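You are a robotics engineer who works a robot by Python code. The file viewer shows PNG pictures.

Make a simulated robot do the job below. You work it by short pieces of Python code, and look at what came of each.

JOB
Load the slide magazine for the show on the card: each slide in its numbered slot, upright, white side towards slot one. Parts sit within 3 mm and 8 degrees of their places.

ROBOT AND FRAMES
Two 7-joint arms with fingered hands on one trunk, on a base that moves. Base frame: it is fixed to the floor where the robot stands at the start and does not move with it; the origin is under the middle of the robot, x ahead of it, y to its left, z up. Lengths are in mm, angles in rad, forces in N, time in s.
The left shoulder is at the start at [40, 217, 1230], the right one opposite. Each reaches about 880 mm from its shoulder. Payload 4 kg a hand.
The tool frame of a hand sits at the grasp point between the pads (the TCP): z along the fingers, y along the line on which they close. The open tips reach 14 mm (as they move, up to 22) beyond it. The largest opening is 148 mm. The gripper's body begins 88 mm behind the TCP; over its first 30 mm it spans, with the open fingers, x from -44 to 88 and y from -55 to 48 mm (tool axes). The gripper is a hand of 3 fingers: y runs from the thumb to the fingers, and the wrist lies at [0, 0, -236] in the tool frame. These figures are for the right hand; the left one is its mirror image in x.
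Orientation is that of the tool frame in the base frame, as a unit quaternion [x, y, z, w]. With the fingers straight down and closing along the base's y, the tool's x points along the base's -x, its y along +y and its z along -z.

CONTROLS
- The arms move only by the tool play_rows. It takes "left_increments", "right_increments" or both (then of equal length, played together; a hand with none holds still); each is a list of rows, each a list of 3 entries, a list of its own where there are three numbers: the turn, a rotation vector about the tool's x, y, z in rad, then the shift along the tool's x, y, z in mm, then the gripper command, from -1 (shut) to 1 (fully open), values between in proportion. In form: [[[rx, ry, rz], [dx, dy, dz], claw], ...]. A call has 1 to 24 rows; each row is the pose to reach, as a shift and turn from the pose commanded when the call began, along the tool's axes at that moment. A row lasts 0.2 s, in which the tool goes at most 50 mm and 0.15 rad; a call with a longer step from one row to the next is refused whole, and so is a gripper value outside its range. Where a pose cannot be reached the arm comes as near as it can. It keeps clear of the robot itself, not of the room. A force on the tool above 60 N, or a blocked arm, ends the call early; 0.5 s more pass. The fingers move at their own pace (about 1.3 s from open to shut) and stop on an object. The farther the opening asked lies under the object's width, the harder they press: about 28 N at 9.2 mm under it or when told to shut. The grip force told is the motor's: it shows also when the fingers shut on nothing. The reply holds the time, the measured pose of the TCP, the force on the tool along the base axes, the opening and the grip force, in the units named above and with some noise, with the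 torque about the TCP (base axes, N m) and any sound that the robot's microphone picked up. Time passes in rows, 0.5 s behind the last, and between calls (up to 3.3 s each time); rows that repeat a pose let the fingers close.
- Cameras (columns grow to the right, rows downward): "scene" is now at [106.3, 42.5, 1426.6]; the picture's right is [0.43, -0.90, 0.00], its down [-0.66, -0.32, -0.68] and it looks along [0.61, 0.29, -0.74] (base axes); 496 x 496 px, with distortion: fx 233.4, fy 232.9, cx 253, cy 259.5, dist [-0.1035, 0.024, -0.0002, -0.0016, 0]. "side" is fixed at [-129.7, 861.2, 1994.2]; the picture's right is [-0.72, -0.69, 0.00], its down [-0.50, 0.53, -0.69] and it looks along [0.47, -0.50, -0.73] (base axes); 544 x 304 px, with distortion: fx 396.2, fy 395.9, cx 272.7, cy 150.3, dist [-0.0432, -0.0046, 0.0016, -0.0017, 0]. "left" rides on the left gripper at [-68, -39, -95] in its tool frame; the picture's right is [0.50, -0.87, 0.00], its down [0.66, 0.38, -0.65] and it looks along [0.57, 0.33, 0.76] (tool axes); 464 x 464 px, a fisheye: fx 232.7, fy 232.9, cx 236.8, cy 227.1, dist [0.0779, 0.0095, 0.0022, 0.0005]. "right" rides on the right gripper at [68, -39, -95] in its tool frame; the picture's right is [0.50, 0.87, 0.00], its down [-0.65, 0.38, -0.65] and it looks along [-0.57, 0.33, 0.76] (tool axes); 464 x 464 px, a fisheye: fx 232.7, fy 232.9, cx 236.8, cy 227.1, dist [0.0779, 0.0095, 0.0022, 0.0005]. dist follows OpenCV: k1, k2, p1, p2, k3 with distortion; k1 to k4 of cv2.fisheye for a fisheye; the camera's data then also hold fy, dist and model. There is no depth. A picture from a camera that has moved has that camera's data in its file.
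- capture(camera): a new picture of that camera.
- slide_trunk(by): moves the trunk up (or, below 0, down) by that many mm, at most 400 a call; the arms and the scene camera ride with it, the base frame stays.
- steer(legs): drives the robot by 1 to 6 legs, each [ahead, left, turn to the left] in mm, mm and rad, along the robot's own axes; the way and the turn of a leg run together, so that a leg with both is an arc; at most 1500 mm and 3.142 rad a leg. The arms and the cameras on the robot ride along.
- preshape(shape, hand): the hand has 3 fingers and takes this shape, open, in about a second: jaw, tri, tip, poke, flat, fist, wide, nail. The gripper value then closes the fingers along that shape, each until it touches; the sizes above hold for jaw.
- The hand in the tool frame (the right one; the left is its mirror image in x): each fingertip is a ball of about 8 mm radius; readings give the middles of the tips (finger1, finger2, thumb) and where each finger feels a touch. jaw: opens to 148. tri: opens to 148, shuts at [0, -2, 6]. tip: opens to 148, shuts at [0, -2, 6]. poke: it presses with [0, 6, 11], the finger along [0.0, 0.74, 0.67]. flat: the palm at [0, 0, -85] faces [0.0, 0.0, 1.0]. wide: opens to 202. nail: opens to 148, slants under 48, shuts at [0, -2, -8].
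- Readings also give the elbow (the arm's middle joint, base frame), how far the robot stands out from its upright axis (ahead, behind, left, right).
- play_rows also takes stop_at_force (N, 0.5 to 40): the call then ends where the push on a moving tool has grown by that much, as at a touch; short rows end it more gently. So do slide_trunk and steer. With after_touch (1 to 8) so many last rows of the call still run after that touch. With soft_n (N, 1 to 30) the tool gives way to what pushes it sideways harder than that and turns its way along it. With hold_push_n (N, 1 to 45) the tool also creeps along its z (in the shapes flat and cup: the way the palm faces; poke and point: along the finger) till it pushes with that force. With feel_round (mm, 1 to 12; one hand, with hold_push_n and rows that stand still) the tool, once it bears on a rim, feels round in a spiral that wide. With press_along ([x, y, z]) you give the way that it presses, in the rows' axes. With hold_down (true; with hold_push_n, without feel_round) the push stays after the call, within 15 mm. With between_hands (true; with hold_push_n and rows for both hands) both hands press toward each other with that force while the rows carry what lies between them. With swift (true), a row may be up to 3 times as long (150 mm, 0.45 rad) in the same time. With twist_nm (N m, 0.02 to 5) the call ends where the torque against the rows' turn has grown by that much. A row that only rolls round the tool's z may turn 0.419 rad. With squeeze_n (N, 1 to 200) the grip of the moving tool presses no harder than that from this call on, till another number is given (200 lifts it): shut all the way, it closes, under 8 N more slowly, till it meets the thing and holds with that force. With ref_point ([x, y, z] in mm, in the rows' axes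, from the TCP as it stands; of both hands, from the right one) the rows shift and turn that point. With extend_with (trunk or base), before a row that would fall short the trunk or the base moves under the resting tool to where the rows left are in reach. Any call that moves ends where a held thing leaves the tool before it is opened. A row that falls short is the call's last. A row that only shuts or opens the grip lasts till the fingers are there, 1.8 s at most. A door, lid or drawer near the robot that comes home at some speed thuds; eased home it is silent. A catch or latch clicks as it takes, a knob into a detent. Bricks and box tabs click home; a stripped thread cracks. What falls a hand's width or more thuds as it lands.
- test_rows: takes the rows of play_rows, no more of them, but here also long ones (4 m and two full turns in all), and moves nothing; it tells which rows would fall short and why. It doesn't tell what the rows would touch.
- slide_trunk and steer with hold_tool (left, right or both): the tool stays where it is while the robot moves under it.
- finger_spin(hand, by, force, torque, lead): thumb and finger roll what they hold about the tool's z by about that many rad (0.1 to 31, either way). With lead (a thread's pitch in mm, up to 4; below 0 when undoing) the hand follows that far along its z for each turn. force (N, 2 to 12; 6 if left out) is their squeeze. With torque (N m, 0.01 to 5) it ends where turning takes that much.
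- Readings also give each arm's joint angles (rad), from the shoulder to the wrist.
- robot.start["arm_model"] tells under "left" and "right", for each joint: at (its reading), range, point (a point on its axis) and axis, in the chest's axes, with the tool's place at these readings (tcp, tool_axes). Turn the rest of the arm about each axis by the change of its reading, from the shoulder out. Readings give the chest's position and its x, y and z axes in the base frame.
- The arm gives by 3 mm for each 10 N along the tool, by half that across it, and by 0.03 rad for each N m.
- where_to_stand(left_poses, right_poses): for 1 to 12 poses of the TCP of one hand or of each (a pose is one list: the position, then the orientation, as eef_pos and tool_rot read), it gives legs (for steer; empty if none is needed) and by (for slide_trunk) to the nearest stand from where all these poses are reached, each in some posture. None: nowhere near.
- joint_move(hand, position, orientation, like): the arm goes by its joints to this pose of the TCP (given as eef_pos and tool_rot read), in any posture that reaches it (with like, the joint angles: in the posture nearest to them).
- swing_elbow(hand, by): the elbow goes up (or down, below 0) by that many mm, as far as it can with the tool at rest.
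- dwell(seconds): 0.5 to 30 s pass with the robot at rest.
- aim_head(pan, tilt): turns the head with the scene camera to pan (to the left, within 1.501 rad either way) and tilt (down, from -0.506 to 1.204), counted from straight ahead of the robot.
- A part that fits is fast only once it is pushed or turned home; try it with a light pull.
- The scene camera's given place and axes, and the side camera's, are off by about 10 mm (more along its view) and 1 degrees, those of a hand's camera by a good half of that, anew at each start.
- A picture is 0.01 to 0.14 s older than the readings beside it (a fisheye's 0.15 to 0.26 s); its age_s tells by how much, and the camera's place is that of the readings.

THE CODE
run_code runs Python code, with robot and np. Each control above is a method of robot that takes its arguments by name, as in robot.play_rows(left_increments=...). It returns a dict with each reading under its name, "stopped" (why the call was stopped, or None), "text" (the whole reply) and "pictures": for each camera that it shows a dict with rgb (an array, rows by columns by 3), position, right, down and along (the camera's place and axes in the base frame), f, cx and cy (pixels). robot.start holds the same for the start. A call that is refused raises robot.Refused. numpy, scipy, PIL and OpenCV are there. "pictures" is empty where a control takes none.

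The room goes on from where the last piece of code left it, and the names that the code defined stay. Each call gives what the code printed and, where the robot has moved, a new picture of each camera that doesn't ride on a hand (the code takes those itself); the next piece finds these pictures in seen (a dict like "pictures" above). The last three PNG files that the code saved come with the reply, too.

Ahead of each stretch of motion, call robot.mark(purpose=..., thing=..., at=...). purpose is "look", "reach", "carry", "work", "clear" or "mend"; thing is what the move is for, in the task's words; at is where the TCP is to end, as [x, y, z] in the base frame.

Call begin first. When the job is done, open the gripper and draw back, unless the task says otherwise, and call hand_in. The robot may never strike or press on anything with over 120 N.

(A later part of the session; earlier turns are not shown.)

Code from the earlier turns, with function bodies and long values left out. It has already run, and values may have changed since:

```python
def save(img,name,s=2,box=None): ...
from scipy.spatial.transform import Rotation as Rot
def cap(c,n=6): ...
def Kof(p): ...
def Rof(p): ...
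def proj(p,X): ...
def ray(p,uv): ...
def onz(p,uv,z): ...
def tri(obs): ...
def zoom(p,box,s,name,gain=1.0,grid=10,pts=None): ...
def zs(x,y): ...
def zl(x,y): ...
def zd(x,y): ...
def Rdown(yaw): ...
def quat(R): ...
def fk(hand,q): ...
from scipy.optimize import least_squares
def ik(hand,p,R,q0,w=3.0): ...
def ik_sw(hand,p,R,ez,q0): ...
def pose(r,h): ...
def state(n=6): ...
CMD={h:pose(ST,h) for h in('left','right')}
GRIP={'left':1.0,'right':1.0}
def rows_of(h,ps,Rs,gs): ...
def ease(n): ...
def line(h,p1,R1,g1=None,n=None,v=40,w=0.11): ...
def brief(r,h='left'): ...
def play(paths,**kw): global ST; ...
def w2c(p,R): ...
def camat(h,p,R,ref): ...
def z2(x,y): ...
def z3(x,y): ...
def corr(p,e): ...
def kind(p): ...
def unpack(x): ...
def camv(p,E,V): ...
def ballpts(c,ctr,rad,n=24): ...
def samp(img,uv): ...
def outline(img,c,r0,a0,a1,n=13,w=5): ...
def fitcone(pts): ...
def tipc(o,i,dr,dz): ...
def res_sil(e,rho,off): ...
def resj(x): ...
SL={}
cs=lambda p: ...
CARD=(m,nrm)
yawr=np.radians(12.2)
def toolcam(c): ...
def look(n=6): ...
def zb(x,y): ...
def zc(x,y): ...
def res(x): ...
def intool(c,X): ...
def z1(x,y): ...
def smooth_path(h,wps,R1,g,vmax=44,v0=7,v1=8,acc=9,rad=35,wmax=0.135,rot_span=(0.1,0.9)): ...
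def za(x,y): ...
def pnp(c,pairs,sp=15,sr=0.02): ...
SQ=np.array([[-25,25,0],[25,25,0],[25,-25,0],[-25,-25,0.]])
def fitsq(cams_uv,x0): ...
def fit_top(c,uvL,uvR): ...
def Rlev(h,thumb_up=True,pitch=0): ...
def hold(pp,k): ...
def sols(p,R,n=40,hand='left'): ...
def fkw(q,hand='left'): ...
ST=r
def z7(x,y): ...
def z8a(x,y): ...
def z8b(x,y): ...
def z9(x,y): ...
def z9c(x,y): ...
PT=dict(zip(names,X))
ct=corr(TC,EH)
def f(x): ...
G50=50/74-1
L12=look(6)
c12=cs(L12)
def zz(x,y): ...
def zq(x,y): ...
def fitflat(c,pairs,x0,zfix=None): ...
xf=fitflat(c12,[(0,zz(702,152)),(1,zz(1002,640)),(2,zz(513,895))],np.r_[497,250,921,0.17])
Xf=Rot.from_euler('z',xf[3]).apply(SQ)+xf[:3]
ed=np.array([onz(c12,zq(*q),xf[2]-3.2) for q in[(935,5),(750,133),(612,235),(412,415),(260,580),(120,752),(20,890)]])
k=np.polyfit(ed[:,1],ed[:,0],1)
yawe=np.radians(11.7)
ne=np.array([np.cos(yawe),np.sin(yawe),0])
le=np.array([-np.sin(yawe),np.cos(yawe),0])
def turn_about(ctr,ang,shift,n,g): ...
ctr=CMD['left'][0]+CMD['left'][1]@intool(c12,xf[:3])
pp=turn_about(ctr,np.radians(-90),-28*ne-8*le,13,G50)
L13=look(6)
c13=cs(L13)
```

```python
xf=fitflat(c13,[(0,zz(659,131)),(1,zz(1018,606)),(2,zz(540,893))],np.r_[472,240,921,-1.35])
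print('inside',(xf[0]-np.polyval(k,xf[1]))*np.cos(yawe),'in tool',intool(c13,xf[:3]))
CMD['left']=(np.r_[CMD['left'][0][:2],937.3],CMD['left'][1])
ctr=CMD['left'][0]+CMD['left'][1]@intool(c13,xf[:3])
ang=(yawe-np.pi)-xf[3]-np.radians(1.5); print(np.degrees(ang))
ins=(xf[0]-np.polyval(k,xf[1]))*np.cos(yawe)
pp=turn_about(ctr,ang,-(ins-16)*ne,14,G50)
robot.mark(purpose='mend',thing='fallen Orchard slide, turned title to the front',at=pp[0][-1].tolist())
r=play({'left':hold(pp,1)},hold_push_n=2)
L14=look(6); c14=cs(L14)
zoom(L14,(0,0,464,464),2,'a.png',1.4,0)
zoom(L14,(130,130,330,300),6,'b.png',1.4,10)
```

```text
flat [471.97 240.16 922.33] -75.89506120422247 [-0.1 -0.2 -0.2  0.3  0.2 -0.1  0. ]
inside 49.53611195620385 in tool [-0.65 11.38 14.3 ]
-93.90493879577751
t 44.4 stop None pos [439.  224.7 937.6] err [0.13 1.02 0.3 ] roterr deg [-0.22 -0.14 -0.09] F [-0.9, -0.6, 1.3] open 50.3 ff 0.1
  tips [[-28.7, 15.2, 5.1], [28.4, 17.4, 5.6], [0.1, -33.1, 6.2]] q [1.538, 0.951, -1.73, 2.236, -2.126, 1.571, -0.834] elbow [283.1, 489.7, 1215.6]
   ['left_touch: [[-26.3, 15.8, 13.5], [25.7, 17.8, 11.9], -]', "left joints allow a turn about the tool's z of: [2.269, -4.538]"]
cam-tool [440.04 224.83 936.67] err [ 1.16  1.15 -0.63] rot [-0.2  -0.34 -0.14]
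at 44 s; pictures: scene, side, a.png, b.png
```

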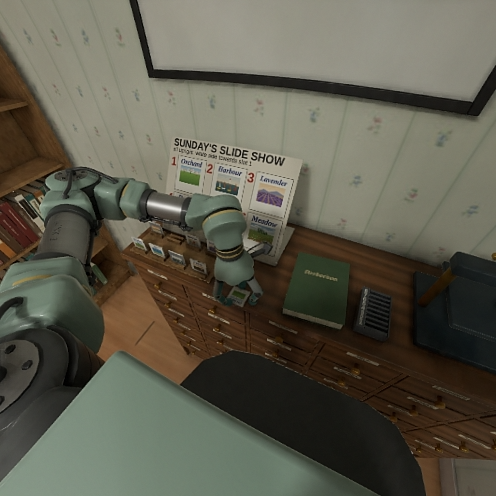

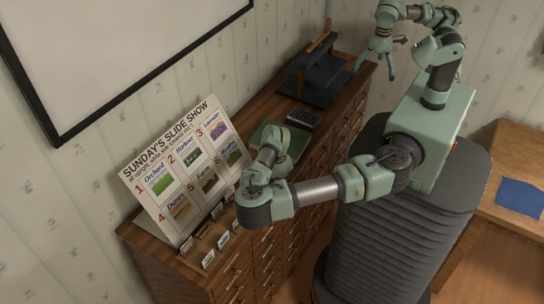

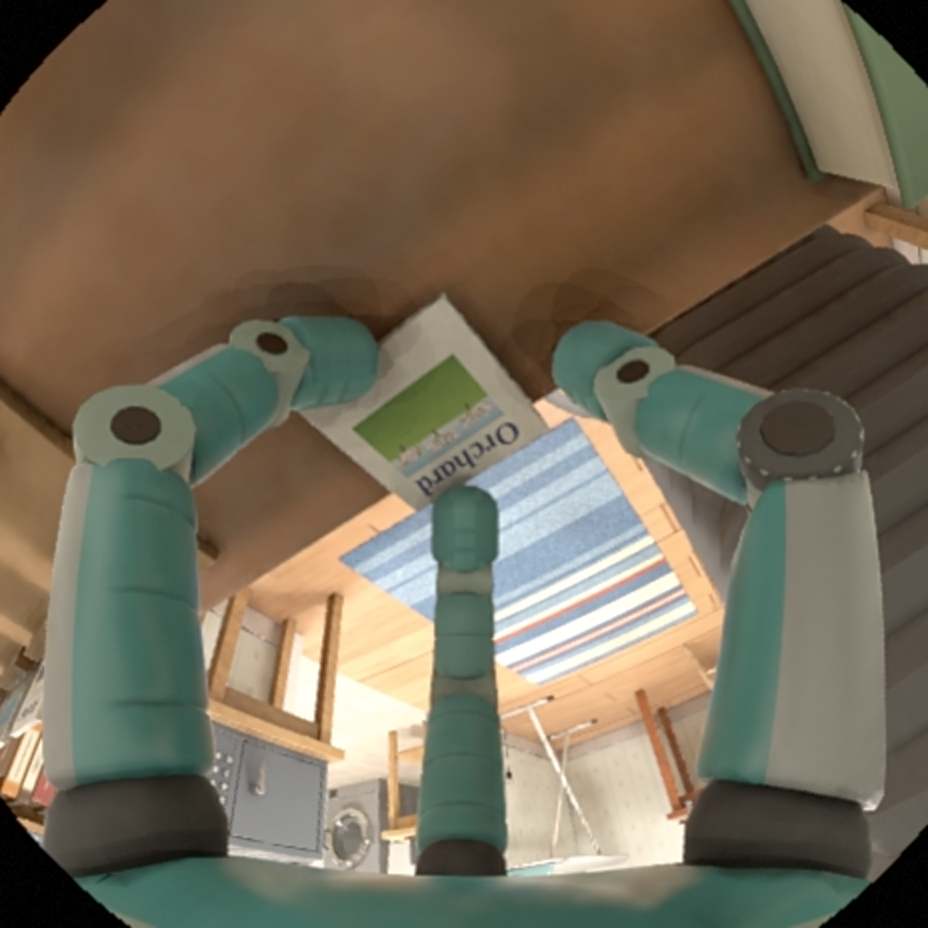

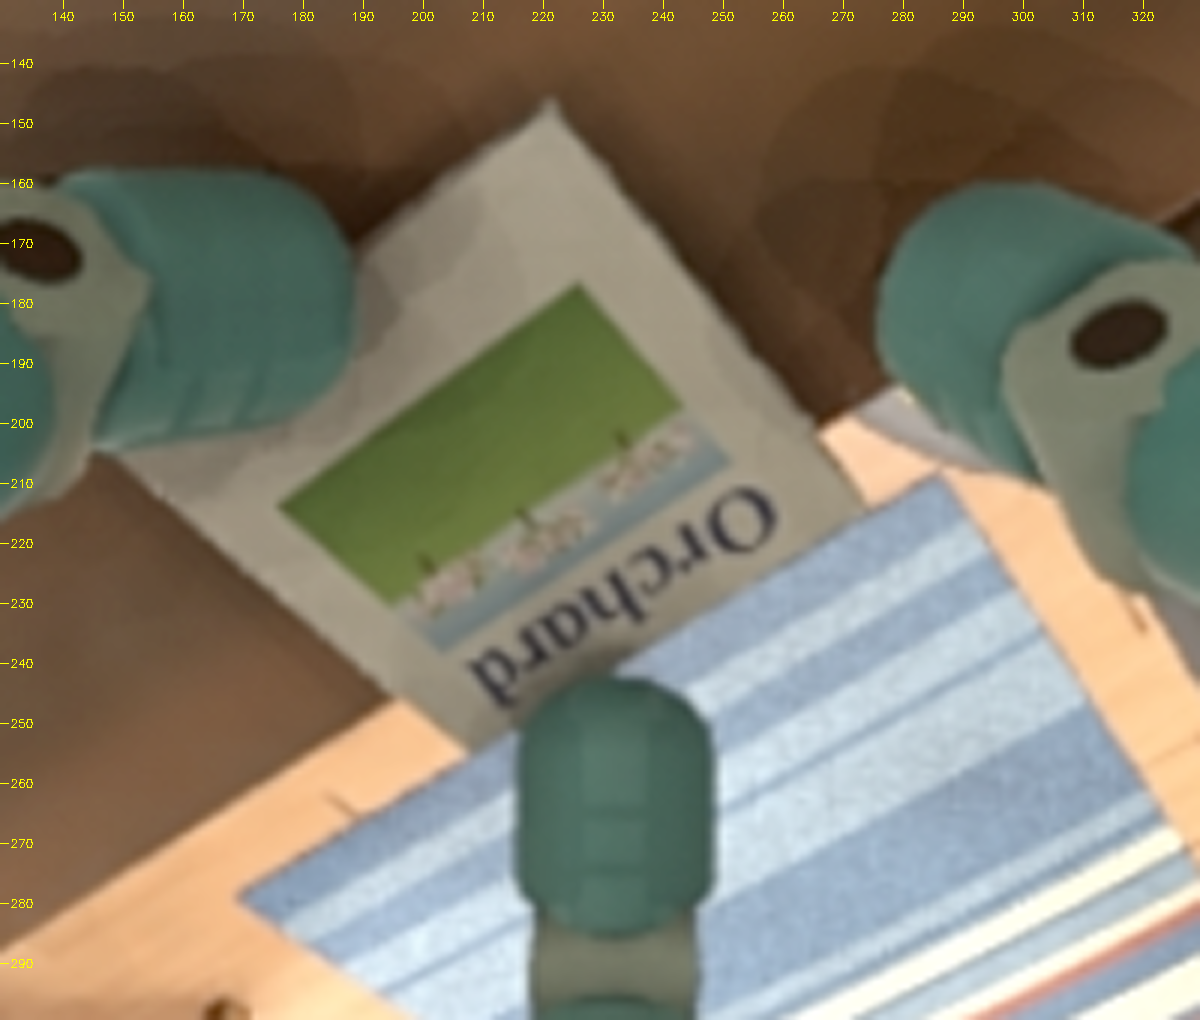

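```python
def zz(x,y): return (130+x/6-.5,130+y/6-.5)
xf=fitflat(c14,[(0,zz(551,103)),(1,zz(869,512)),(2,zz(471,754))],np.r_[436,233,921,-2.95])
ed=np.array([onz(c14,q,xf[2]-3.2) for q in[zz(817,431),zz(398,698),zz(0,950),zz(895,387),zz(1195,200),(205/2,610/2),(826/2,223/2)]]); print(ed)
k2=np.polyfit(ed[:,1],ed[:,0],1); print(k2,np.degrees(np.arctan(-k2[0])),ed[:,0]-np.polyval(k2,ed[:,1]))
print('inside by this view',(xf[0]-np.polyval(k2,xf[1]))*np.cos(yawe),'by the earlier view',(xf[0]-np.polyval(k,xf[1]))*np.cos(yawe),'in tool',intool(c14,xf[:3]))
pe=np.r_[xf[:2],919.5]-(12+14)*ne
Rl=Rlev(yawe)
cands=sols(pe-35*ne,Rl,80)
for q in sorted(cands,key=lambda q:q[5]): print(q,'elbow',fkw(q)[2][3])
```

```text
flat [439.91 234.5  919.62] -168.7722115268772 [ 0.3  0.2 -0.1 -0.8 -0.3  0.6  0. ]
[[428.63 206.72 916.42]
 [419.15 257.96 916.42]
 [407.32 324.88 916.42]
 [429.67 198.28 916.42]
 [435.52 165.71 916.42]
 [400.52 363.58 916.42]
 [445.74 106.32 916.42]]
[ -0.18 464.7 ] 10.004154425194473 [ 0.39 -0.05 -0.07 -0.06  0.05 -0.05 -0.21]
inside by this view 16.226268729230316 by the earlier view 16.993975463408862 in tool [-0.68 11.71 15.7 ]
[ 0.62  0.81 -2.18  2.36 -0.29 -2.6  -0.32] elbow [199.45 437.6  998.37]
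[ 0.26  0.9  -1.7   2.36 -0.73 -2.03 -0.76] elbow [113.   443.31 985.47]
[-0.32  0.81 -0.96  2.36 -1.07 -1.39 -1.11] elbow [ -8.99 399.59 966.25]
[ 2.76  2.36  2.26  2.36 -1.1  -1.31 -1.14] elbow [-23.13 389.47 963.85]
[-0.56  0.62 -0.6   2.36 -1.22 -1.   -1.28] elbow [-73.06 339.35 955.43]
[-0.73  0.29 -0.25  2.36 -1.37 -0.47 -1.49] elbow [-123.42  227.99  945.67]
[-0.77 -0.04  0.02  2.36  0.75 -0.03  2.39] elbow [-121.92  112.7   943.64]
[-0.77 -0.02  0.    2.36 -0.33 -0.03 -2.81] elbow [-123.51  120.14  943.55]
[-0.76 -0.13  0.09  2.36 -1.78  0.15 -1.46] elbow [-113.87   84.54  944.29]
[-0.75  0.16 -0.14  2.36  1.61  0.27  1.42] elbow [-128.69  182.66  944.01]
[2.66 2.44 2.42 2.36 1.35 1.15 1.3 ] elbow [-50.85 365.02 959.24]
[-0.06  0.89 -1.3   2.36  1.19  1.69  1.15] elbow [ 47.27 428.31 975.33]
[ 0.67  0.79 -2.24  2.36  0.64  2.72  0.62] elbow [ 211.86  434.4  1000.2 ]
at 44 s; pictures: none, as the robot has not moved
```

```python
CMD['left']=(np.r_[CMD['left'][0][:2],937.2],CMD['left'][1])
p0,R0=CMD['left']
ps=[p0-12.3*ne*t for t in ease(5)]
robot.mark(purpose='mend',thing='fallen Orchard slide, title edge over the front edge',at=ps[-1].tolist())
r=play({'left':hold((ps,[R0]*5,[G50]*5),2)},hold_push_n=2)
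L15=look(6); c15=cs(L15)
zoom(L15,(130,130,330,300),6,'b.png',1.4,10)
zoom(L15,(0,0,464,464),2,'a.png',1.4,0)
```

```text
t 46.1 stop None pos [428.2 222.8 937. ] err [ 1.37  1.62 -0.2 ] roterr deg [-0.22 -0.25 -0.08] F [-0.5, 0.2, 1.3] open 50.6 ff 0.1
  tips [[-27.9, 16.4, 6.1], [28.8, 17.2, 6.2], [0.1, -33.1, 6.2]] q [1.532, 0.965, -1.73, 2.283, -2.145, 1.574, -0.801] elbow [278.7, 488.7, 1214.6]
   ['left_mean force: [0.39, -0.01, 2.1]', 'left_touch: [[-25.8, 17.1, 12.7], -, -]', "left joints allow a turn about the tool's z of: [2.443, -4.363]"]
cam-tool [427.19 221.67 937.3 ] err [0.36 0.49 0.1 ] rot [-0.1  -0.24 -0.2 ]
at 46 s; pictures: scene, side, b.png, a.png
```

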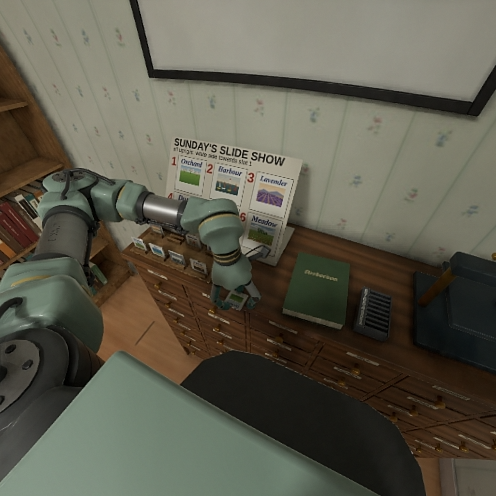

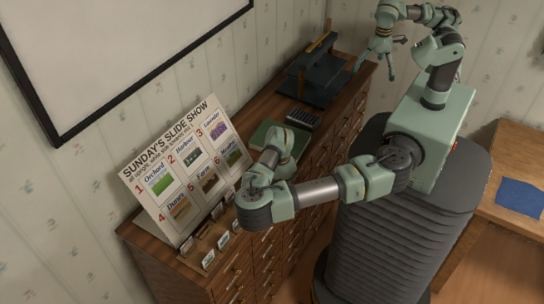

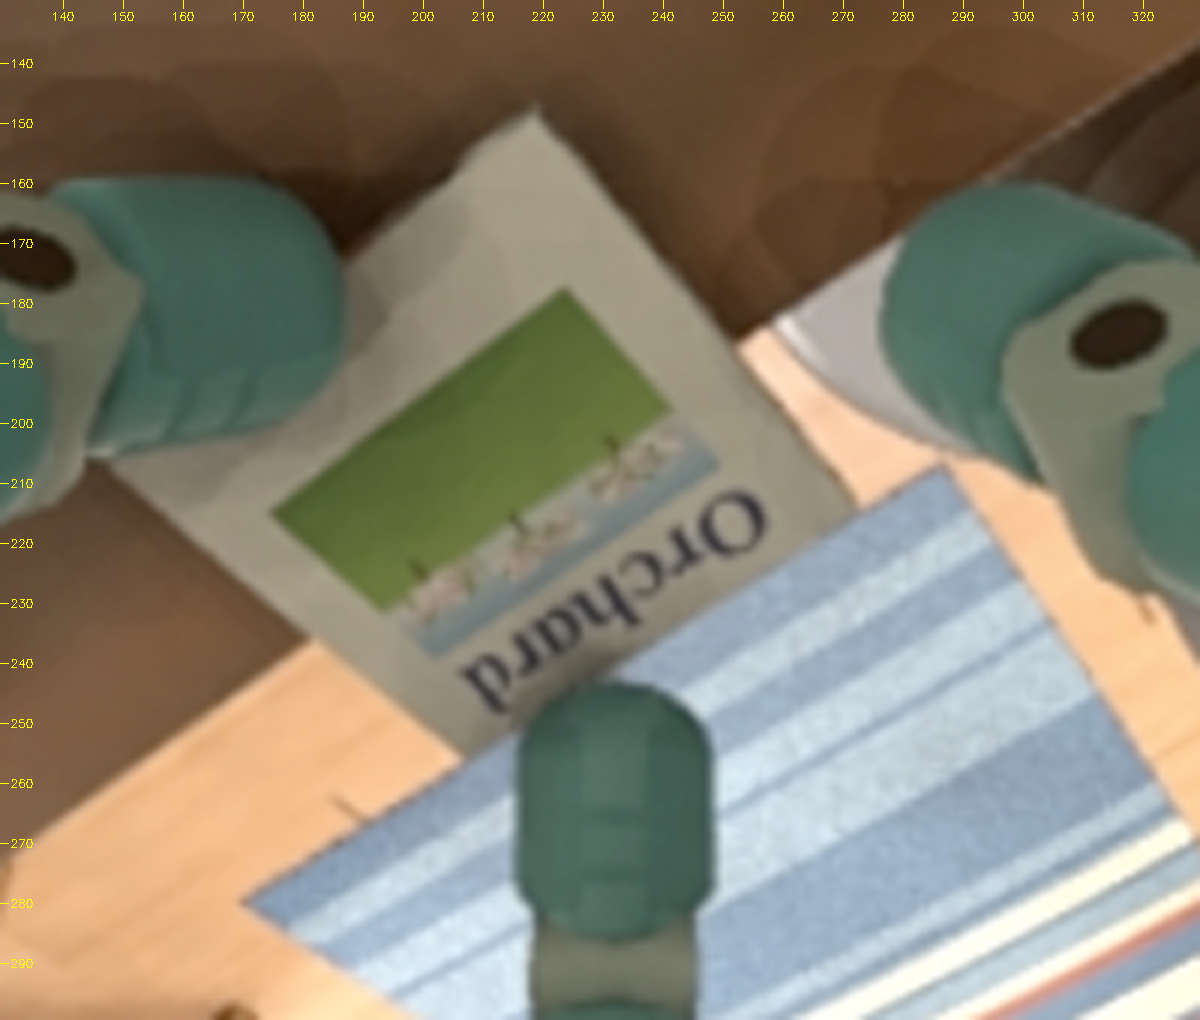

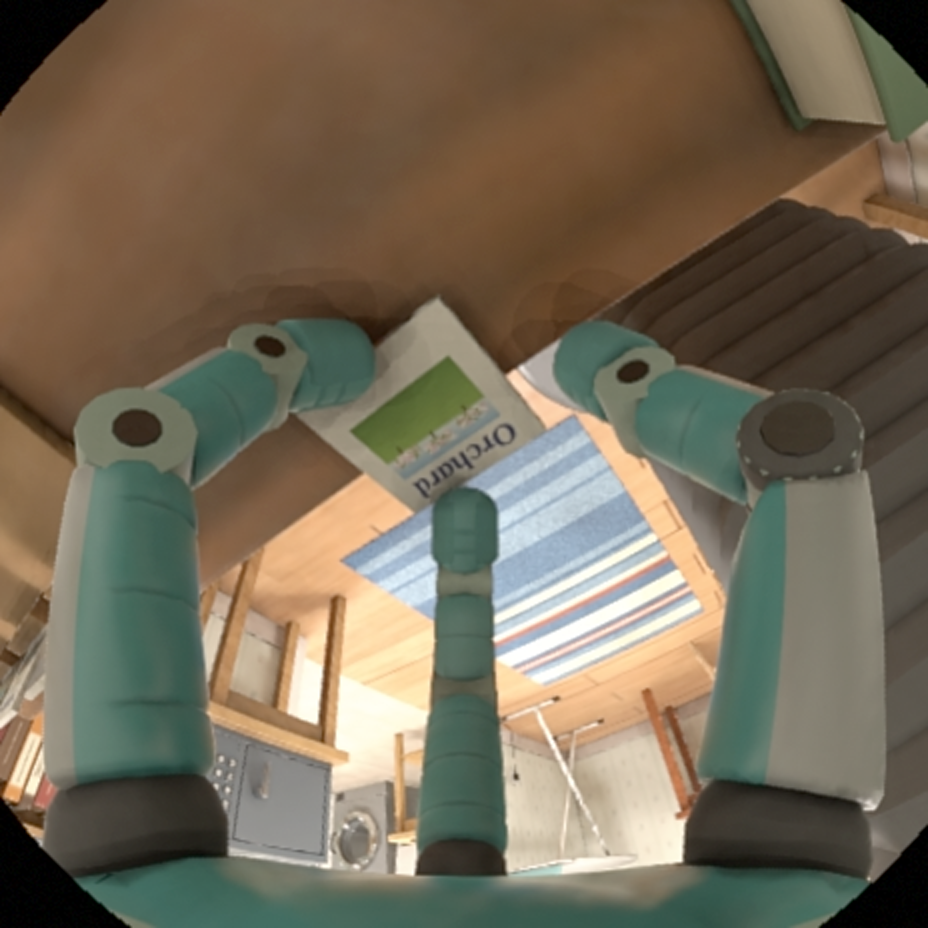

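```python
xf=fitflat(c15,[(0,zz(537,111)),(1,zz(861,511)),(2,zz(464,762))],np.r_[426,233,921,-2.95])
ed=np.array([onz(c15,q,xf[2]-3.2) for q in[zz(735,346),zz(313,638),zz(30,840),zz(895,238),zz(1195,45),(200/2,590/2),(782/2,198/2)]])
k2=np.polyfit(ed[:,1],ed[:,0],1); print(k2,np.degrees(np.arctan(-k2[0])),ed[:,0]-np.polyval(k2,ed[:,1]))
print('inside by this view',(xf[0]-np.polyval(k2,xf[1]))*np.cos(yawe),'by the earlier view',(xf[0]-np.polyval(k,xf[1]))*np.cos(yawe),'in tool',intool(c15,xf[:3]))
yaws=xf[3]+np.pi; ns=np.array([np.cos(yaws),np.sin(yaws),0]); ls=np.array([-ns[1],ns[0],0])
SC=np.r_[xf[:2],919.6]
def Rdir(h,pitch,roll=0): return Rlev(np.radians(h),True,np.radians(pitch))@Rot.from_rotvec([0,0,np.radians(roll)]).as_matrix()
def keys_path(keys,R_start,p_start,wstep=0.13,vstep=30):
    # smooth curve through key poses, sampled evenly
    from scipy.interpolate import PchipInterpolator
    from scipy.spatial.transform import RotationSpline
    P=[p_start]+[k_[0] for k_ in keys]; R=[R_start]+[k_[1] for k_ in keys]
    d=[max(np.linalg.norm(P[i+1]-P[i])/vstep,np.linalg.norm(Rot.from_matrix(R[i+1]@R[i].T).as_rotvec())/wstep) for i in range(len(keys))]
    T=np.r_[0,np.cumsum(d)]; fp=PchipInterpolator(T,np.array(P)); fr=RotationSpline(T,Rot.from_matrix(np.array(R)))
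    tt=np.linspace(0,T[-1],400); pp_=fp(tt); rr=fr(tt)
    ds=np.maximum(np.linalg.norm(np.diff(pp_,axis=0),axis=1)/vstep,(rr[1:]*rr[:-1].inv()).magnitude()/wstep); S_=np.r_[0,np.cumsum(ds)]
    n=int(np.ceil(S_[-1])); t=np.interp(np.arange(1,n+1)/n*S_[-1],S_,tt)
    return list(fp(t)),list(fr(t).as_matrix())
p0,R0=CMD['left']
ppre=SC-(25+22)*ns+np.array([0,0,3.5])
for roll in (0,-30,30,60):
    keys=[(p0+[5,5,45],R0),(np.array([425,235,1010.]),Rdir(-55,40,roll)),(np.array([405,228,975.]),Rdir(-30,8,roll/2)),(ppre,Rlev(yaws))]
    ps,Rs=keys_path(keys,R0,p0); q=np.array(ST['left_joint angles']); Q=[]
    for p,R in zip(ps,Rs):
        q,e=ik('left',*w2c(p,R),q,w=1.0); Q.append(np.r_[q,e])
    print(roll,len(ps)); print(np.array(Q)[::4]); print(Q[-1])
```

```text
flat [427.07 232.37 920.64] -168.29114163317004 [ 0.  -0.  -0.1 -0.1  0.   0.1  0. ]
[ -0.2  468.62] 11.163517304018033 [ 0.27  0.08  0.    0.37  0.14 -0.29 -0.57]
inside by this view 4.216820391947834 by the earlier view 3.9896827451291608 in tool [-0.8  12.65 15.21]
0 20
[[ 1.6   0.96 -1.71  2.27 -2.08  1.63 -0.85  0.  ]
 [ 1.5   1.25 -1.54  2.3  -1.81  1.3  -0.76  0.  ]
 [ 1.28  1.52 -1.57  2.36 -1.53  0.59 -0.67  0.  ]
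 [ 0.99  1.54 -1.86  2.4  -1.51 -0.43 -0.47  0.01]
 [ 0.56  1.22 -1.9   2.44 -0.97 -1.47 -0.76  0.  ]]
[ 0.23  0.91 -1.67  2.37 -0.74 -2.01 -0.79  0.  ]
-30 23
[[ 1.6   0.96 -1.7   2.27 -2.08  1.63 -0.85  0.  ]
 [ 1.55  1.12 -1.56  2.22 -1.84  1.52 -0.64  0.  ]
 [ 1.39  1.34 -1.47  2.27 -1.65  1.13 -0.32  0.  ]
 [ 1.16  1.57 -1.6   2.4  -1.53  0.32 -0.11  0.  ]
 [ 0.82  1.47 -1.88  2.41 -1.33 -0.77 -0.34  0.  ]
 [ 0.42  1.11 -1.82  2.45 -0.86 -1.68 -0.72  0.  ]]
[ 0.24  0.91 -1.67  2.37 -0.74 -2.01 -0.78  0.  ]
30 21
[[  1.59   0.96  -1.71   2.26  -2.08   1.63  -0.84   0.  ]
 [  1.51   1.3   -1.56   2.35  -1.86   1.2   -1.     0.  ]
 [  1.27   1.54  -1.65   2.35  -1.32   0.44  -1.36   0.01]
 [  1.89   1.72  -2.57   2.38   0.43   0.19  -3.    34.78]
 [  1.92   2.12  -2.57   2.51   0.59   0.04  -3.   109.39]
 [  2.16   2.57  -2.57   2.51   0.85  -0.28  -3.   179.49]]
[  2.16   2.57  -2.57   2.51   0.85  -0.28  -3.   179.49]
60 24
[[  1.6    0.96  -1.7    2.26  -2.07   1.63  -0.84   0.  ]
 [  1.58   1.23  -1.61   2.39  -1.99   1.32  -1.16   0.  ]
 [  1.38   1.5   -1.65   2.35  -1.54   0.65  -1.74   0.01]
 [  1.95   1.62  -2.57   2.34  -0.04   0.21  -3.    13.24]
 [  1.92   1.91  -2.57   2.46   0.27   0.09  -3.    68.64]
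 [  2.27   2.57  -2.57   2.51  -1.74   0.5   -1.05 119.13]]
[  2.15   2.57  -2.57   2.51  -2.03   0.28  -0.44 174.87]
at 46 s; pictures: none, as the robot has not moved
```

```python
def test(ps,Rs,g=-0.5):
    t=robot.test_rows(left_increments=rows_of('left',ps,Rs,[g]*len(ps)))['text']; return t.split('\n')[0]
for kk in [((-55,40),(-30,8)),((-60,30),(-35,0)),((-70,35),(-40,-5)),((-50,45),(-25,15))]:
    keys=[(p0+[5,5,45],R0),(np.array([430,240,1010.]),Rdir(*kk[0])),(np.array([412,232,975.]),Rdir(*kk[1])),(ppre,Rlev(yaws))]
    ps,Rs=keys_path(keys,R0,p0)
    print(kk,len(ps),test(ps[:24],Rs[:24]))
    ps2=ps[1::2]+[ps[-1]]; Rs2=Rs[1::2]+[Rs[-1]]
    back=list(zip(ps2,Rs2))[-2:0:-1]
    allp=ps2+[b[0] for b in back]; allR=Rs2+[b[1] for b in back]
    print('   out and back',len(allp),test(allp[:24],allR[:24]))
```

```text
((-55, 40), (-30, 8)) 20 every row is in reach
   out and back 20 every row is in reach
((-60, 30), (-35, 0)) 22 every row is in reach
   out and back 22 every row is in reach
((-70, 35), (-40, -5)) 23 every row is in reach
   out and back 22 every row is in reach
((-50, 45), (-25, 15)) 20 every row is in reach
   out and back 20 every row is in reach
at 46 s; pictures: scene, side
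```

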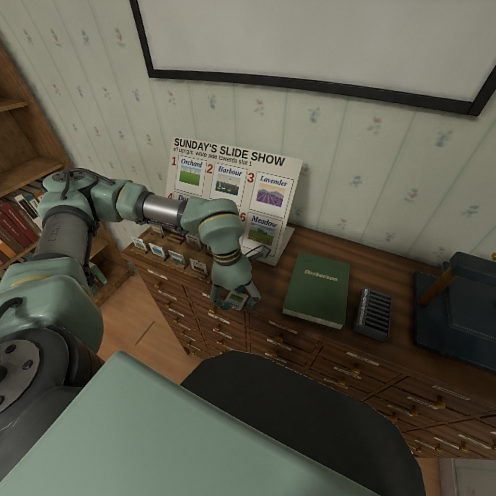

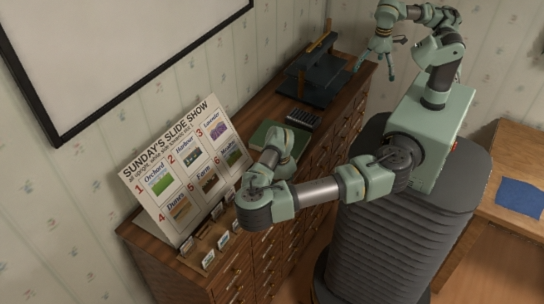

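```python
def hand_spheres(opening):
    r_=8+opening/2; S_=[]
    rd=np.interp(r_,[9.5,28,82],[23.3,38.2,88]); rm=np.interp(r_,[9.5,28,82],[42,56.4,80])
    for a in (180,60,-60):
        u=np.array([np.sin(np.radians(a)),np.cos(np.radians(a)),0])
        ch=[u*(r_+2.6)+[0,0,6.8],u*rd+[0,0,-17],u*rm+[0,0,-44],u*42+[0,0,-92]]
        for i in range(3):
            for t in np.linspace(0,1,4): S_.append(np.r_[ch[i]*(1-t)+ch[i+1]*t,10.5 if i==0 else 12])
    S_+=[np.r_[0,0,-125,60],np.r_[0,0,-180,48],np.r_[0,0,-236,60],np.r_[-78,-45,-105,26]]
    return np.array(S_)
def boxd(P,c,yaw,half):
    Q=(P-c)@Rot.from_euler('z',yaw).as_matrix(); d=np.abs(Q)-half
    return np.linalg.norm(np.maximum(d,0),axis=1)+np.minimum(d.max(1),0)
def obstacles():
    O={'cabinet':(np.array([423,232,0.])+190*ne-230*le+[0,0,459],yawe,np.array([190,640,459.])),
       'book':(np.array([585,70,933.]),yawe,np.array([110,75,18.]))}
    for k_ in RACK: O[k_]=(SL[k_]-[0,0,25],yawr,np.array([3,25,25.]))
    return O
RACK=['B1','B3','B4','F1','F2','F3','F4']
def clearance(ps,Rs,opening,extra={}):
    H=hand_spheres(opening); O=obstacles(); O.update(extra); out={}
    for i in range(len(ps)-1):
      for t in (0,0.5,1):
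        p=ps[i]*(1-t)+ps[i+1]*t; R=Rot.from_rotvec(t*Rot.from_matrix(Rs[i+1]@Rs[i].T).as_rotvec()).as_matrix()@Rs[i]
        P=p+H[:,:3]@R.T
        for k_,(c,y,h) in O.items():
            d=(boxd(P,c,y,h)-H[:,3]).min()
            if d<out.get(k_,(1e9,))[0]: out[k_]=(round(d),i)
        m_=(P[:,1]>190)&(P[:,2]<1200)
        if m_.any():
            d=((P[m_]-CARD[0])@CARD[1]-H[m_,3]).min()
            if d<out.get('card',(1e9,))[0]: out['card']=(round(d),i)
    return {k_:v for k_,v in out.items() if v[0]<45}
ppre=SC-(25+32)*ns+np.array([0,0,3.5])
keys=[(p0+[3,3,48],R0),(np.array([425,240,1010.]),Rdir(-57,38)),(np.array([385,230,975.]),Rdir(-30,6)),(ppre,Rlev(yaws))]
ps,Rs=keys_path(keys,R0,p0+[0,0,6])
print(len(ps),test(ps,Rs),clearance(ps,Rs,44,{'slide':(SC,yaws,np.array([25,25,1.6]))}))
q=np.array(ST['left_joint angles'])
for p,R in zip(ps,Rs):
    q,e=ik('left',*w2c(p,R),q,w=1.0); print(p,q,round(e,1),fkw(q)[2][3])
```

```text
20 every row is in reach {'cabinet': (25, 15), 'F4': (33, 9), 'slide': (6, 16)}
[429.08 222.93 972.89] [ 1.61  0.96 -1.7   2.27 -2.07  1.64 -0.84] 0.0 [ 281.67  488.14 1232.81]
[429.63 227.67 994.43] [ 1.63  1.02 -1.65  2.27 -1.99  1.62 -0.86] 0.0 [ 261.61  498.43 1237.53]
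[ 429.14  231.23 1000.63] [ 1.59  1.11 -1.6   2.27 -1.92  1.52 -0.85] 0.0 [ 232.13  511.17 1230.23]
[ 428.57  233.95 1004.26] [ 1.54  1.2  -1.56  2.28 -1.84  1.4  -0.83] 0.0 [ 203.03  520.75 1223.26]
[ 427.93  236.15 1006.69] [ 1.49  1.28 -1.53  2.28 -1.76  1.27 -0.82] 0.0 [ 174.42  527.53 1217.83]
[ 427.21  237.9  1008.35] [ 1.43  1.35 -1.52  2.29 -1.68  1.11 -0.81] 0.0 [ 146.9   531.81 1214.36]
[ 426.42  239.17 1009.4 ] [ 1.38  1.42 -1.53  2.29 -1.58  0.94 -0.81] 0.0 [ 121.31  533.93 1212.85]
[ 425.52  239.89 1009.93] [ 1.32  1.48 -1.55  2.3  -1.47  0.76 -0.83] 0.0 [  98.64  534.36 1212.92]
[ 424.1  239.9 1009.7] [ 1.26  1.53 -1.58  2.31 -1.33  0.57 -0.89] 0.0 [  79.66  533.68 1213.89]
[ 419.74  239.1  1007.17] [ 1.2   1.57 -1.65  2.33 -1.09  0.36 -1.08] 0.0 [  63.85  532.36 1215.15]
[ 412.51  237.55 1002.17] [ 1.29  1.6  -1.88  2.35 -0.38  0.18 -1.77] 0.1 [  52.31  530.9  1214.09]
[403.33 235.39 995.02] [ 1.84  1.62 -2.57  2.37  0.74  0.22 -3.  ] 0.3 [  40.85  528.51 1202.71]
[393.79 232.91 986.34] [ 1.8   1.72 -2.57  2.38  0.65  0.29 -3.  ] 25.3 [   6.65  520.24 1194.6 ]
[386.34 230.56 977.37] [ 1.79  1.84 -2.57  2.41  0.62  0.3  -3.  ] 51.4 [ -31.92  506.34 1185.68]
[382.24 228.7  969.09] [ 1.82  1.97 -2.57  2.46  0.63  0.23 -3.  ] 75.8 [ -72.42  485.3  1172.99]
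[378.72 226.99 960.59] [ 1.85  2.11 -2.57  2.51  0.66  0.13 -3.  ] 97.3 [-110.88  456.94 1155.58]
[375.76 225.38 951.85] [ 1.87  2.2  -2.57  2.51  0.66  0.1  -3.  ] 118.0 [-134.08  434.83 1143.87]
[373.43 223.84 942.8 ] [ 2.18  2.57 -2.57  2.51 -1.65  0.4  -0.89] 125.2 [-161.12  336.47 1037.14]
[371.87 222.33 933.28] [ 2.14  2.57 -2.57  2.51 -1.76  0.31 -0.75] 148.8 [-167.93  335.21 1045.82]
[371.25 220.81 923.1 ] [ 2.11  2.57 -2.57  2.51 -1.96  0.25 -0.51] 174.2 [-172.85  334.3  1052.52]
at 46 s; pictures: scene, side
```

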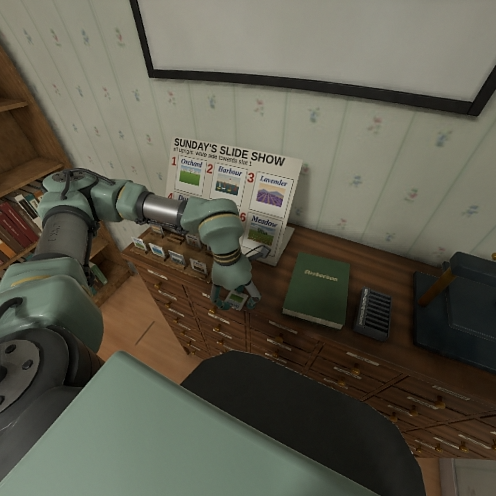

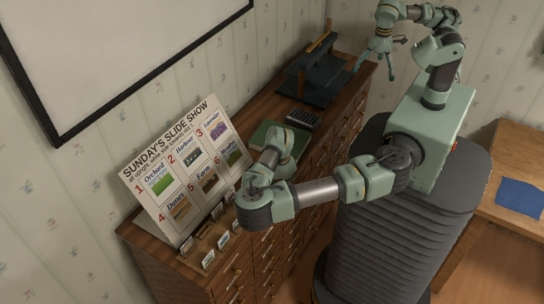

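```python
ppre=SC-(25+34)*ns+np.array([0,0,3.5]); G44=44/74-1
keys=[(p0+[3,3,50],R0),(np.array([428,240,1015.]),Rdir(-55,40)),(np.array([392,230,1000.]),Rdir(-28,10)),(ppre+[-2,0,32],Rdir(3,0))]
ps,Rs=keys_path(keys,R0,p0+[0,0,16])
ps=[p0+[0,0,2],p0+[0,0,6],p0+[0,0,16]]+ps; Rs=[R0]*3+Rs
print(len(ps),test(ps[2:]+[ppre],Rs[2:]+[Rlev(yaws)]),clearance(ps[2:]+[ppre],Rs[2:]+[Rlev(yaws)],44,{'slide':(SC,yaws,np.array([25,25,1.6]))}))
assert len(ps)<=24
gs=[G50]*5+[G44]*(len(ps)-5)
robot.mark(purpose='mend',thing='fallen Orchard slide, level pinch on its title edge',at=ppre.tolist())
r=play({'left':(ps,Rs,gs)})
L16=look(4); zoom(L16,(0,0,464,464),2,'a.png',1.4,0)
```

```text
22 left hand would fall short: row 16, 17, 18, 19, 20, 21 (row 16: joint 4 at its end (1 is at the shoulder); short by 6.0 mm and 0.087 rad; another posture of the arm reaches the last pose; with extend_with the robot looks for a place from which the rows are in reach) {'cabinet': (16, 0), 'F4': (39, 11), 'slide': (13, 0)}
t 51.4 stop None pos [392.1 233.1 997.6] err [24.81 12.7  42.5 ] roterr deg [  2.08   9.23 -30.45] F [1.1, 0.0, -0.1] open 41.8 ff 0.1
  tips [[-25.7, 14.1, 5.6], [25.7, 15.3, 5.5], [-0.6, -30.5, 5.4]] q [-0.661, 0.641, 0.335, 2.508, -1.904, 0.611, -0.799] elbow [-90.0, 365.0, 986.2]
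   ['left hand out of reach, approached as far as the arm can: row 18 (row 18: joint 4 at its end (1 is at the shoulder); short by 5.0 mm and 0.07 rad)', "left joints allow a turn about the tool's z of: [3.316, -4.189]"]
cam-tool [392.37 231.96 997.19] err [25.07 11.56 42.09] rot [  1.99   9.15 -30.31]
at 51 s; pictures: scene, side, a.png
```

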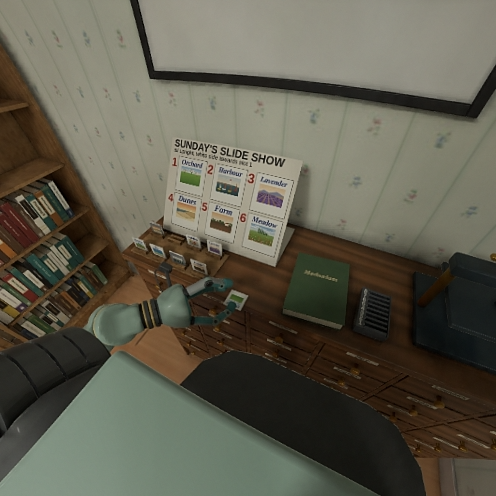

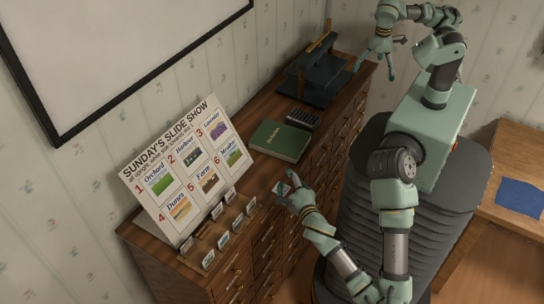

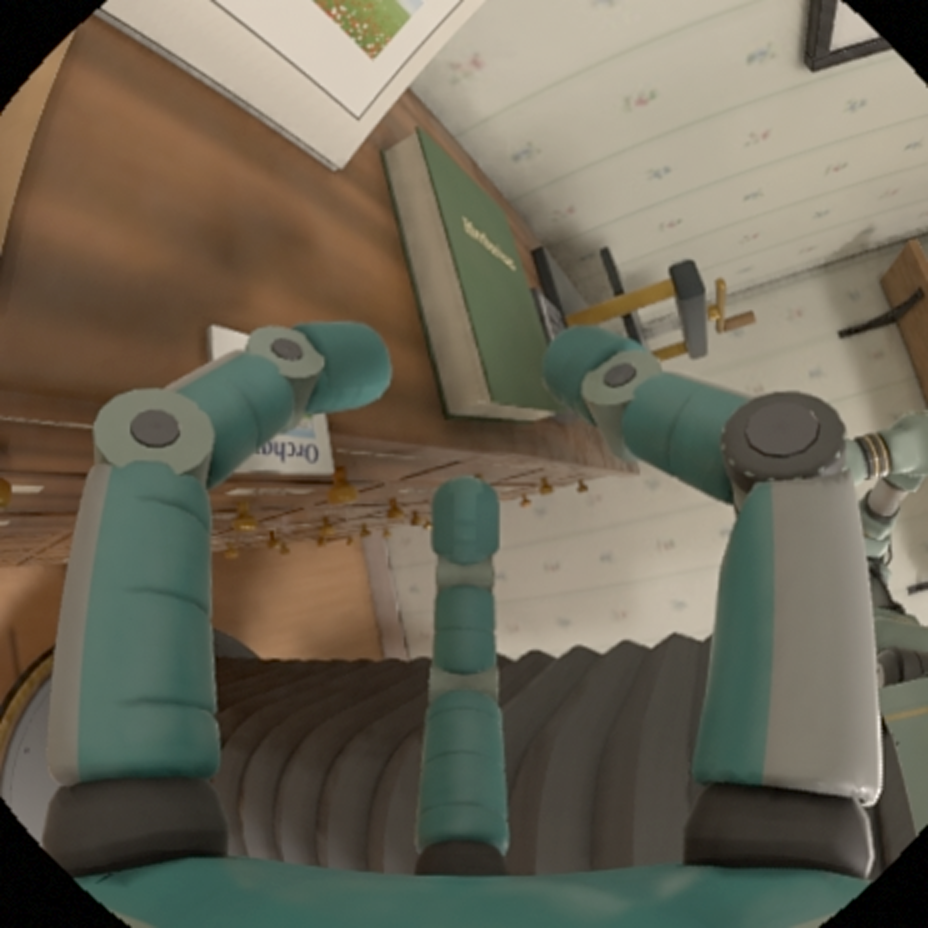

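```python
pm,Rm=pose(r,'left'); CMD['left']=(pm,Rm); GRIP['left']=G44
t=robot.test_rows(left_increments=[[[0,0,0],[0,0,0],G44]])['text']; print(t); print(pm+np.array(r['left_fingertips'])@Rm.T, 'row18',ps[17]+np.array(r['left_fingertips'])@Rs[17].T)
print(np.degrees(np.arctan2(Rm[1,2],Rm[0,2])),np.degrees(np.arcsin(-Rm[2,2])))
for kk in [(np.array([382,228,960.]),Rdir(-25,3)),(np.array([378,226,950.]),Rdir(-22,0)),(np.array([385,228,962.]),Rdir(-22,-3))]:
  for gap in (34,28):
    ppre=SC-(25+gap)*ns+np.array([0,0,3.5])
    keys=[kk,(ppre+[-1,0,6],Rdir(-8,0)),(ppre,Rlev(yaws))]
    ps,Rs=keys_path(keys,Rm,pm,vstep=20,wstep=0.11)
    print(len(ps),test(ps,Rs),clearance(ps,Rs,44,{'slide':(SC,yaws,np.array([25,25,1.6]))}))
```

```text
every row is in reach
left fingertips at the last pose, as now bent (base frame): [[408.0, 255.0, 982.0], [384.0, 209.0, 981.0], [402.0, 228.0, 1026.0]]
[[ 406.85  254.41  982.81]
 [ 382.84  208.97  981.58]
 [ 401.48  228.85 1026.82]] row18 [[ 402.04  250.81  981.91]
 [ 380.83  203.99  980.59]
 [ 397.34  225.28 1026.02]]
-27.508682434038644 9.349187833351744
8 every row is in reach {'cabinet': (19, 1), 'slide': (-1, 1)}
8 every row is in reach {'cabinet': (17, 2), 'slide': (-3, 1)}
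8 every row is in reach {'cabinet': (19, 2), 'slide': (-1, 2)}
8 every row is in reach {'cabinet': (17, 1), 'slide': (-3, 2)}
8 every row is in reach {'cabinet': (17, 1), 'slide': (-1, 2)}
8 every row is in reach {'cabinet': (16, 2), 'slide': (-4, 2)}
at 51 s; pictures: scene, side
```

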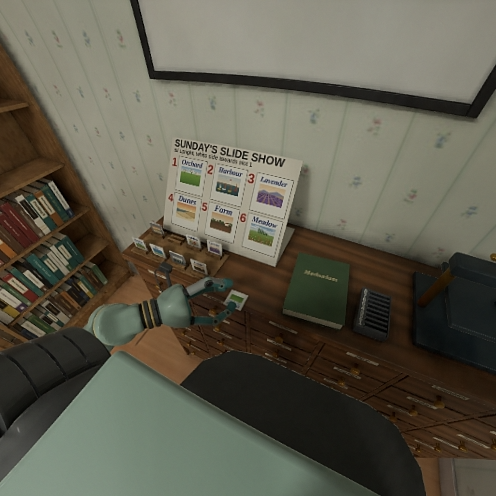

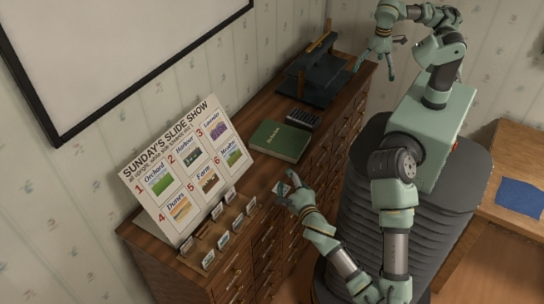

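```python
CMD['left']=(pm+[1,0.3,-0.7],Rm)
ppre=SC-(25+28)*ns+np.array([0,0,3.5]); good=[]
for k1,k2_ in [((np.array([368,230,965.]),Rdir(-30,3)),(np.array([360,226,928.]),Rdir(-15,0))),
           ((np.array([366,232,962.]),Rdir(-32,0)),(np.array([358,228,924.]),Rdir(-20,0))),
           ((np.array([364,236,964.]),Rdir(-30,0)),(np.array([356,230,926.]),Rdir(-18,-2)))]:
    ps,Rs=keys_path([k1,k2_,(ppre,Rlev(yaws))],Rm,CMD['left'][0],vstep=18,wstep=0.11)
    t=test(ps,Rs); c=clearance([pm]+ps,[Rm]+Rs,44,{'slide':(SC,yaws,np.array([25,25,1.6]))})
    print(len(ps),t,c)
    if t.startswith('every') and c['slide'][0]>=9: good.append((ps,Rs))
if good:
    ps,Rs=good[0]
    r=play({'left':hold((ps,Rs,[G44]*len(ps)),2)})
    L17=look(6); c17=cs(L17)
    Xf=Rot.from_euler('z',xf[3]).apply(SQ)+SC+[0,0,1.6]
    zoom(L17,(0,0,464,464),2,'a.png',1.4,0,proj(c17,Xf))
    zoom(L17,(140,100,320,280),6,'b.png',1.4,10)
```

```text
10 every row is in reach {'cabinet': (29, 3), 'slide': (8, 3)}
11 every row is in reach {'cabinet': (28, 4), 'slide': (7, 4)}
10 every row is in reach {'cabinet': (30, 3), 'slide': (11, 4)}
t 54.1 stop None pos [376.1 221.8 923.9] err [0.93 0.18 0.8 ] roterr deg [-0.14  0.22 -0.  ] F [-0.5, 0.3, -0.9] open 41.8 ff 0.1
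  tips [[-25.7, 14.1, 5.6], [25.7, 15.3, 5.5], [-0.6, -30.5, 5.4]] q [-0.78, -0.162, 0.113, 2.374, -1.731, 0.197, -1.541] elbow [-116.5, 72.4, 951.6]
   ['left_mean force: [0.14, -0.14, -0.06]', "left joints allow a turn about the tool's z of: [2.618, 0.0]"]
cam-tool [375.18 221.46 924.27] err [ 0.01 -0.15  1.17] rot [0.06 0.2  0.1 ]
at 54 s; pictures: scene, side, a.png, b.png
```

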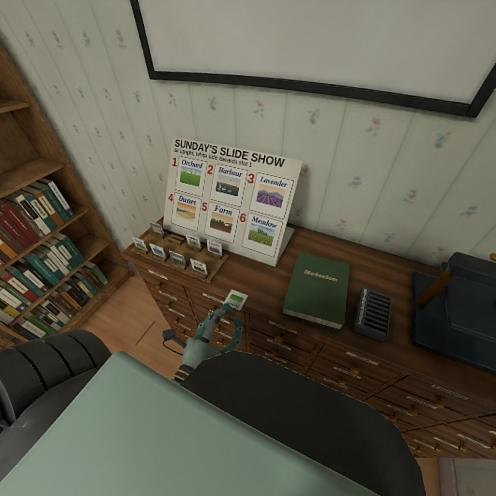

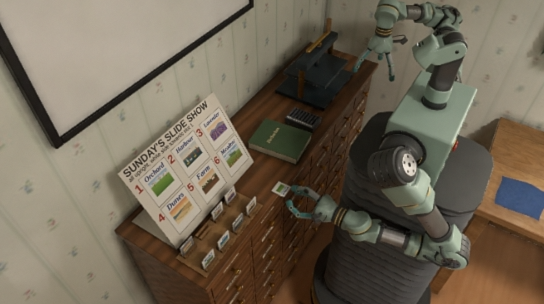

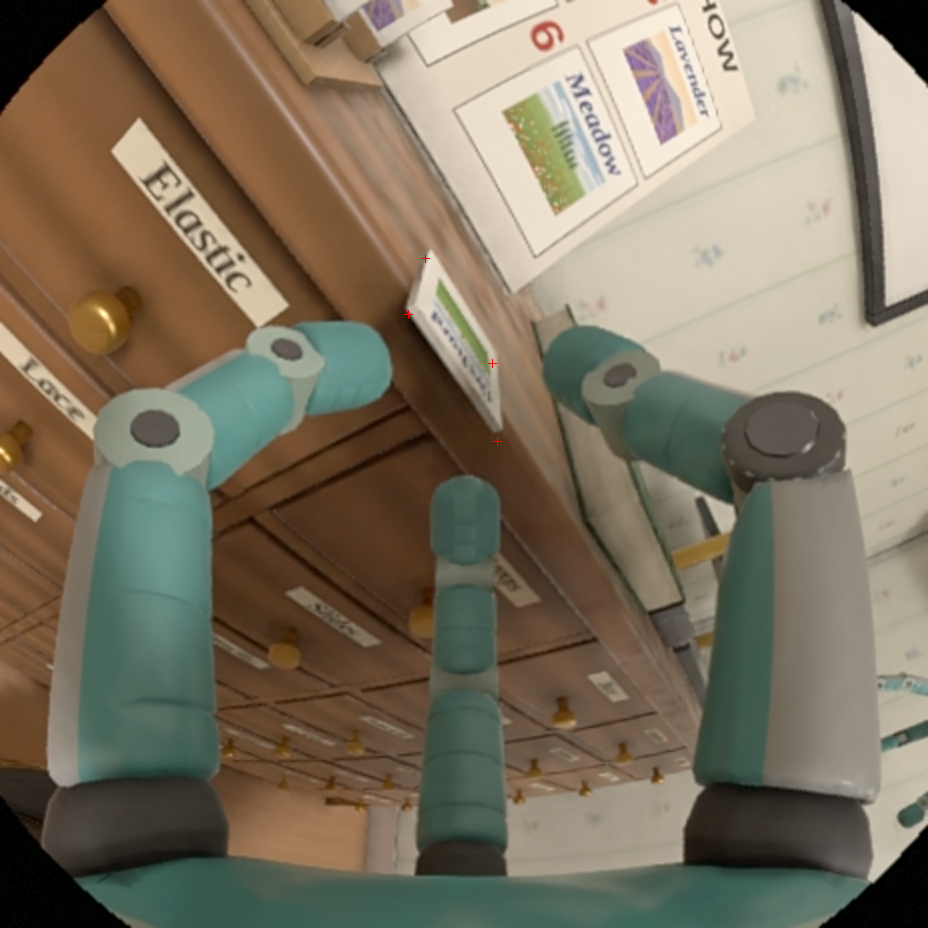

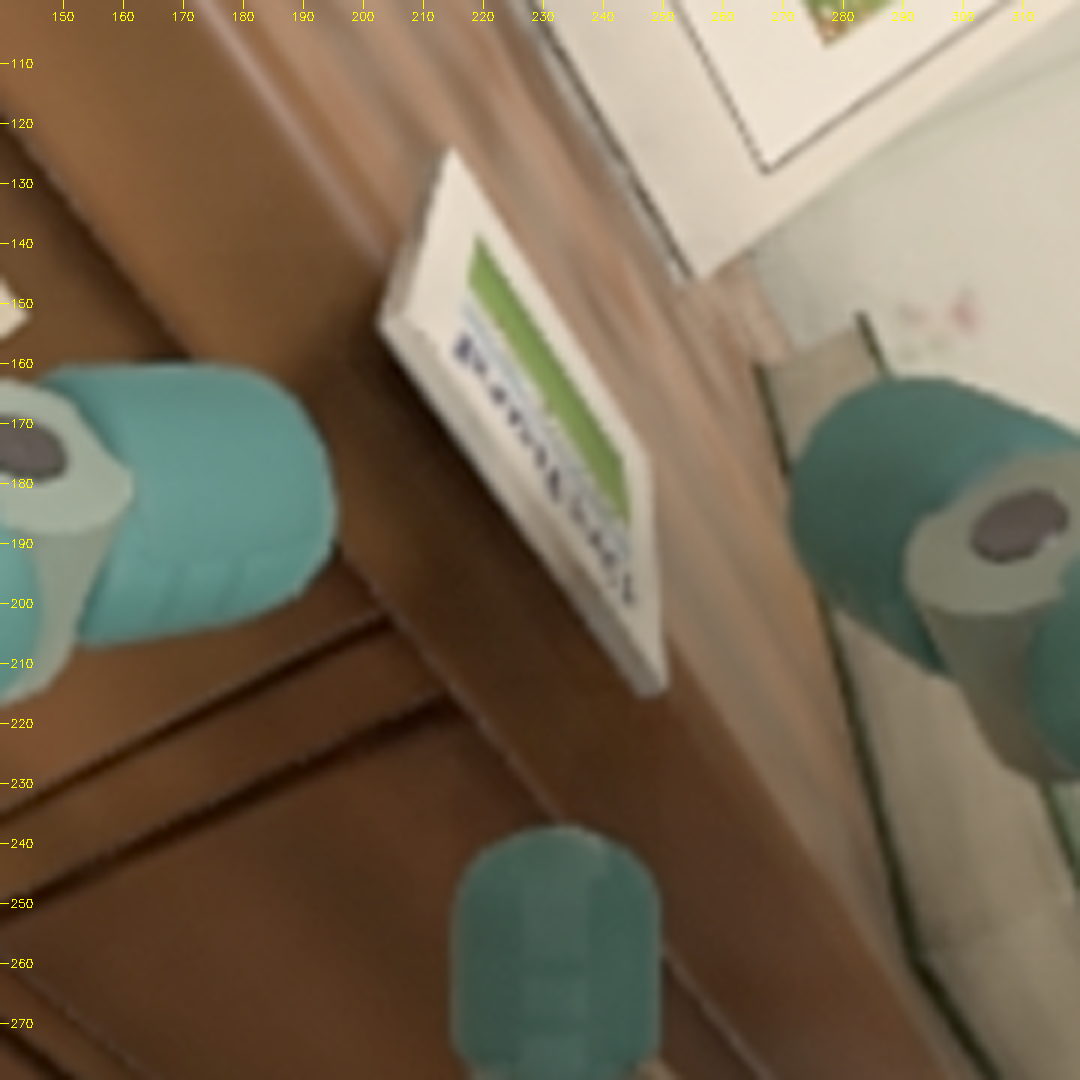

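```python
def zz(x,y): return (140+x/6-.5,100+y/6-.5)
# slide in the tool frame: x across, z from its top edge down, y through it; s=-1 is the thumb's face
TH=3.2
def slidepts(x,keys):
    loc=np.array([[sx*25,sy*TH/2,sz*50] for sx,sy,sz in keys],float)
    return Rot.from_rotvec(x[3:]).apply(loc)+x[:3]
def fit_held(pairs,x0=np.r_[0,-3,0,0,0,0.],prior=(0.2,0.2,0.2)):
    keys=[p_[0] for p_ in pairs]; uv=np.array([p_[1] for p_ in pairs])
    f=lambda x: np.r_[(proj(ct,slidepts(x,keys))-uv).ravel()/0.4,x[3:]/np.array(prior)]
    s=least_squares(f,x0,x_scale='jac'); sd=np.sqrt(np.diag(np.linalg.inv(s.jac.T@s.jac)))
    print('top middle',s.x[:3],'turn deg',np.degrees(s.x[3:]),'sd',sd[:3],np.degrees(sd[3:]),'res',np.round(s.fun[:-3]*.4,1)); return s.x
xh=fit_held([((-1,-1,0),zz(401,317)),((-1,1,0),zz(378,323)),((1,-1,0),zz(668,688)),((1,1,0),zz(645,699)),((-1,-1,1),zz(452,143)),((1,-1,1),zz(648,452))],np.r_[0,3,28,0,0,0.],prior=(0.01,0.03,0.01))
print(slidepts(xh,[(0,0,0),(0,0,1)]))
```

```text
top middle [-1.32  1.91 30.71] turn deg [ 0.69 -1.28 -0.4 ] sd [0.26 0.22 0.59] [0.26 0.26 0.24] res [ 0.8 -0.9 -0.3  0.9  0.1 -0.1 -0.4 -0.  -0.5 -0.1  0.3  0.4]
[[-1.32  1.91 30.71]
 [-2.43  1.31 80.69]]
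at 54 s; pictures: none, as the robot has not moved
```

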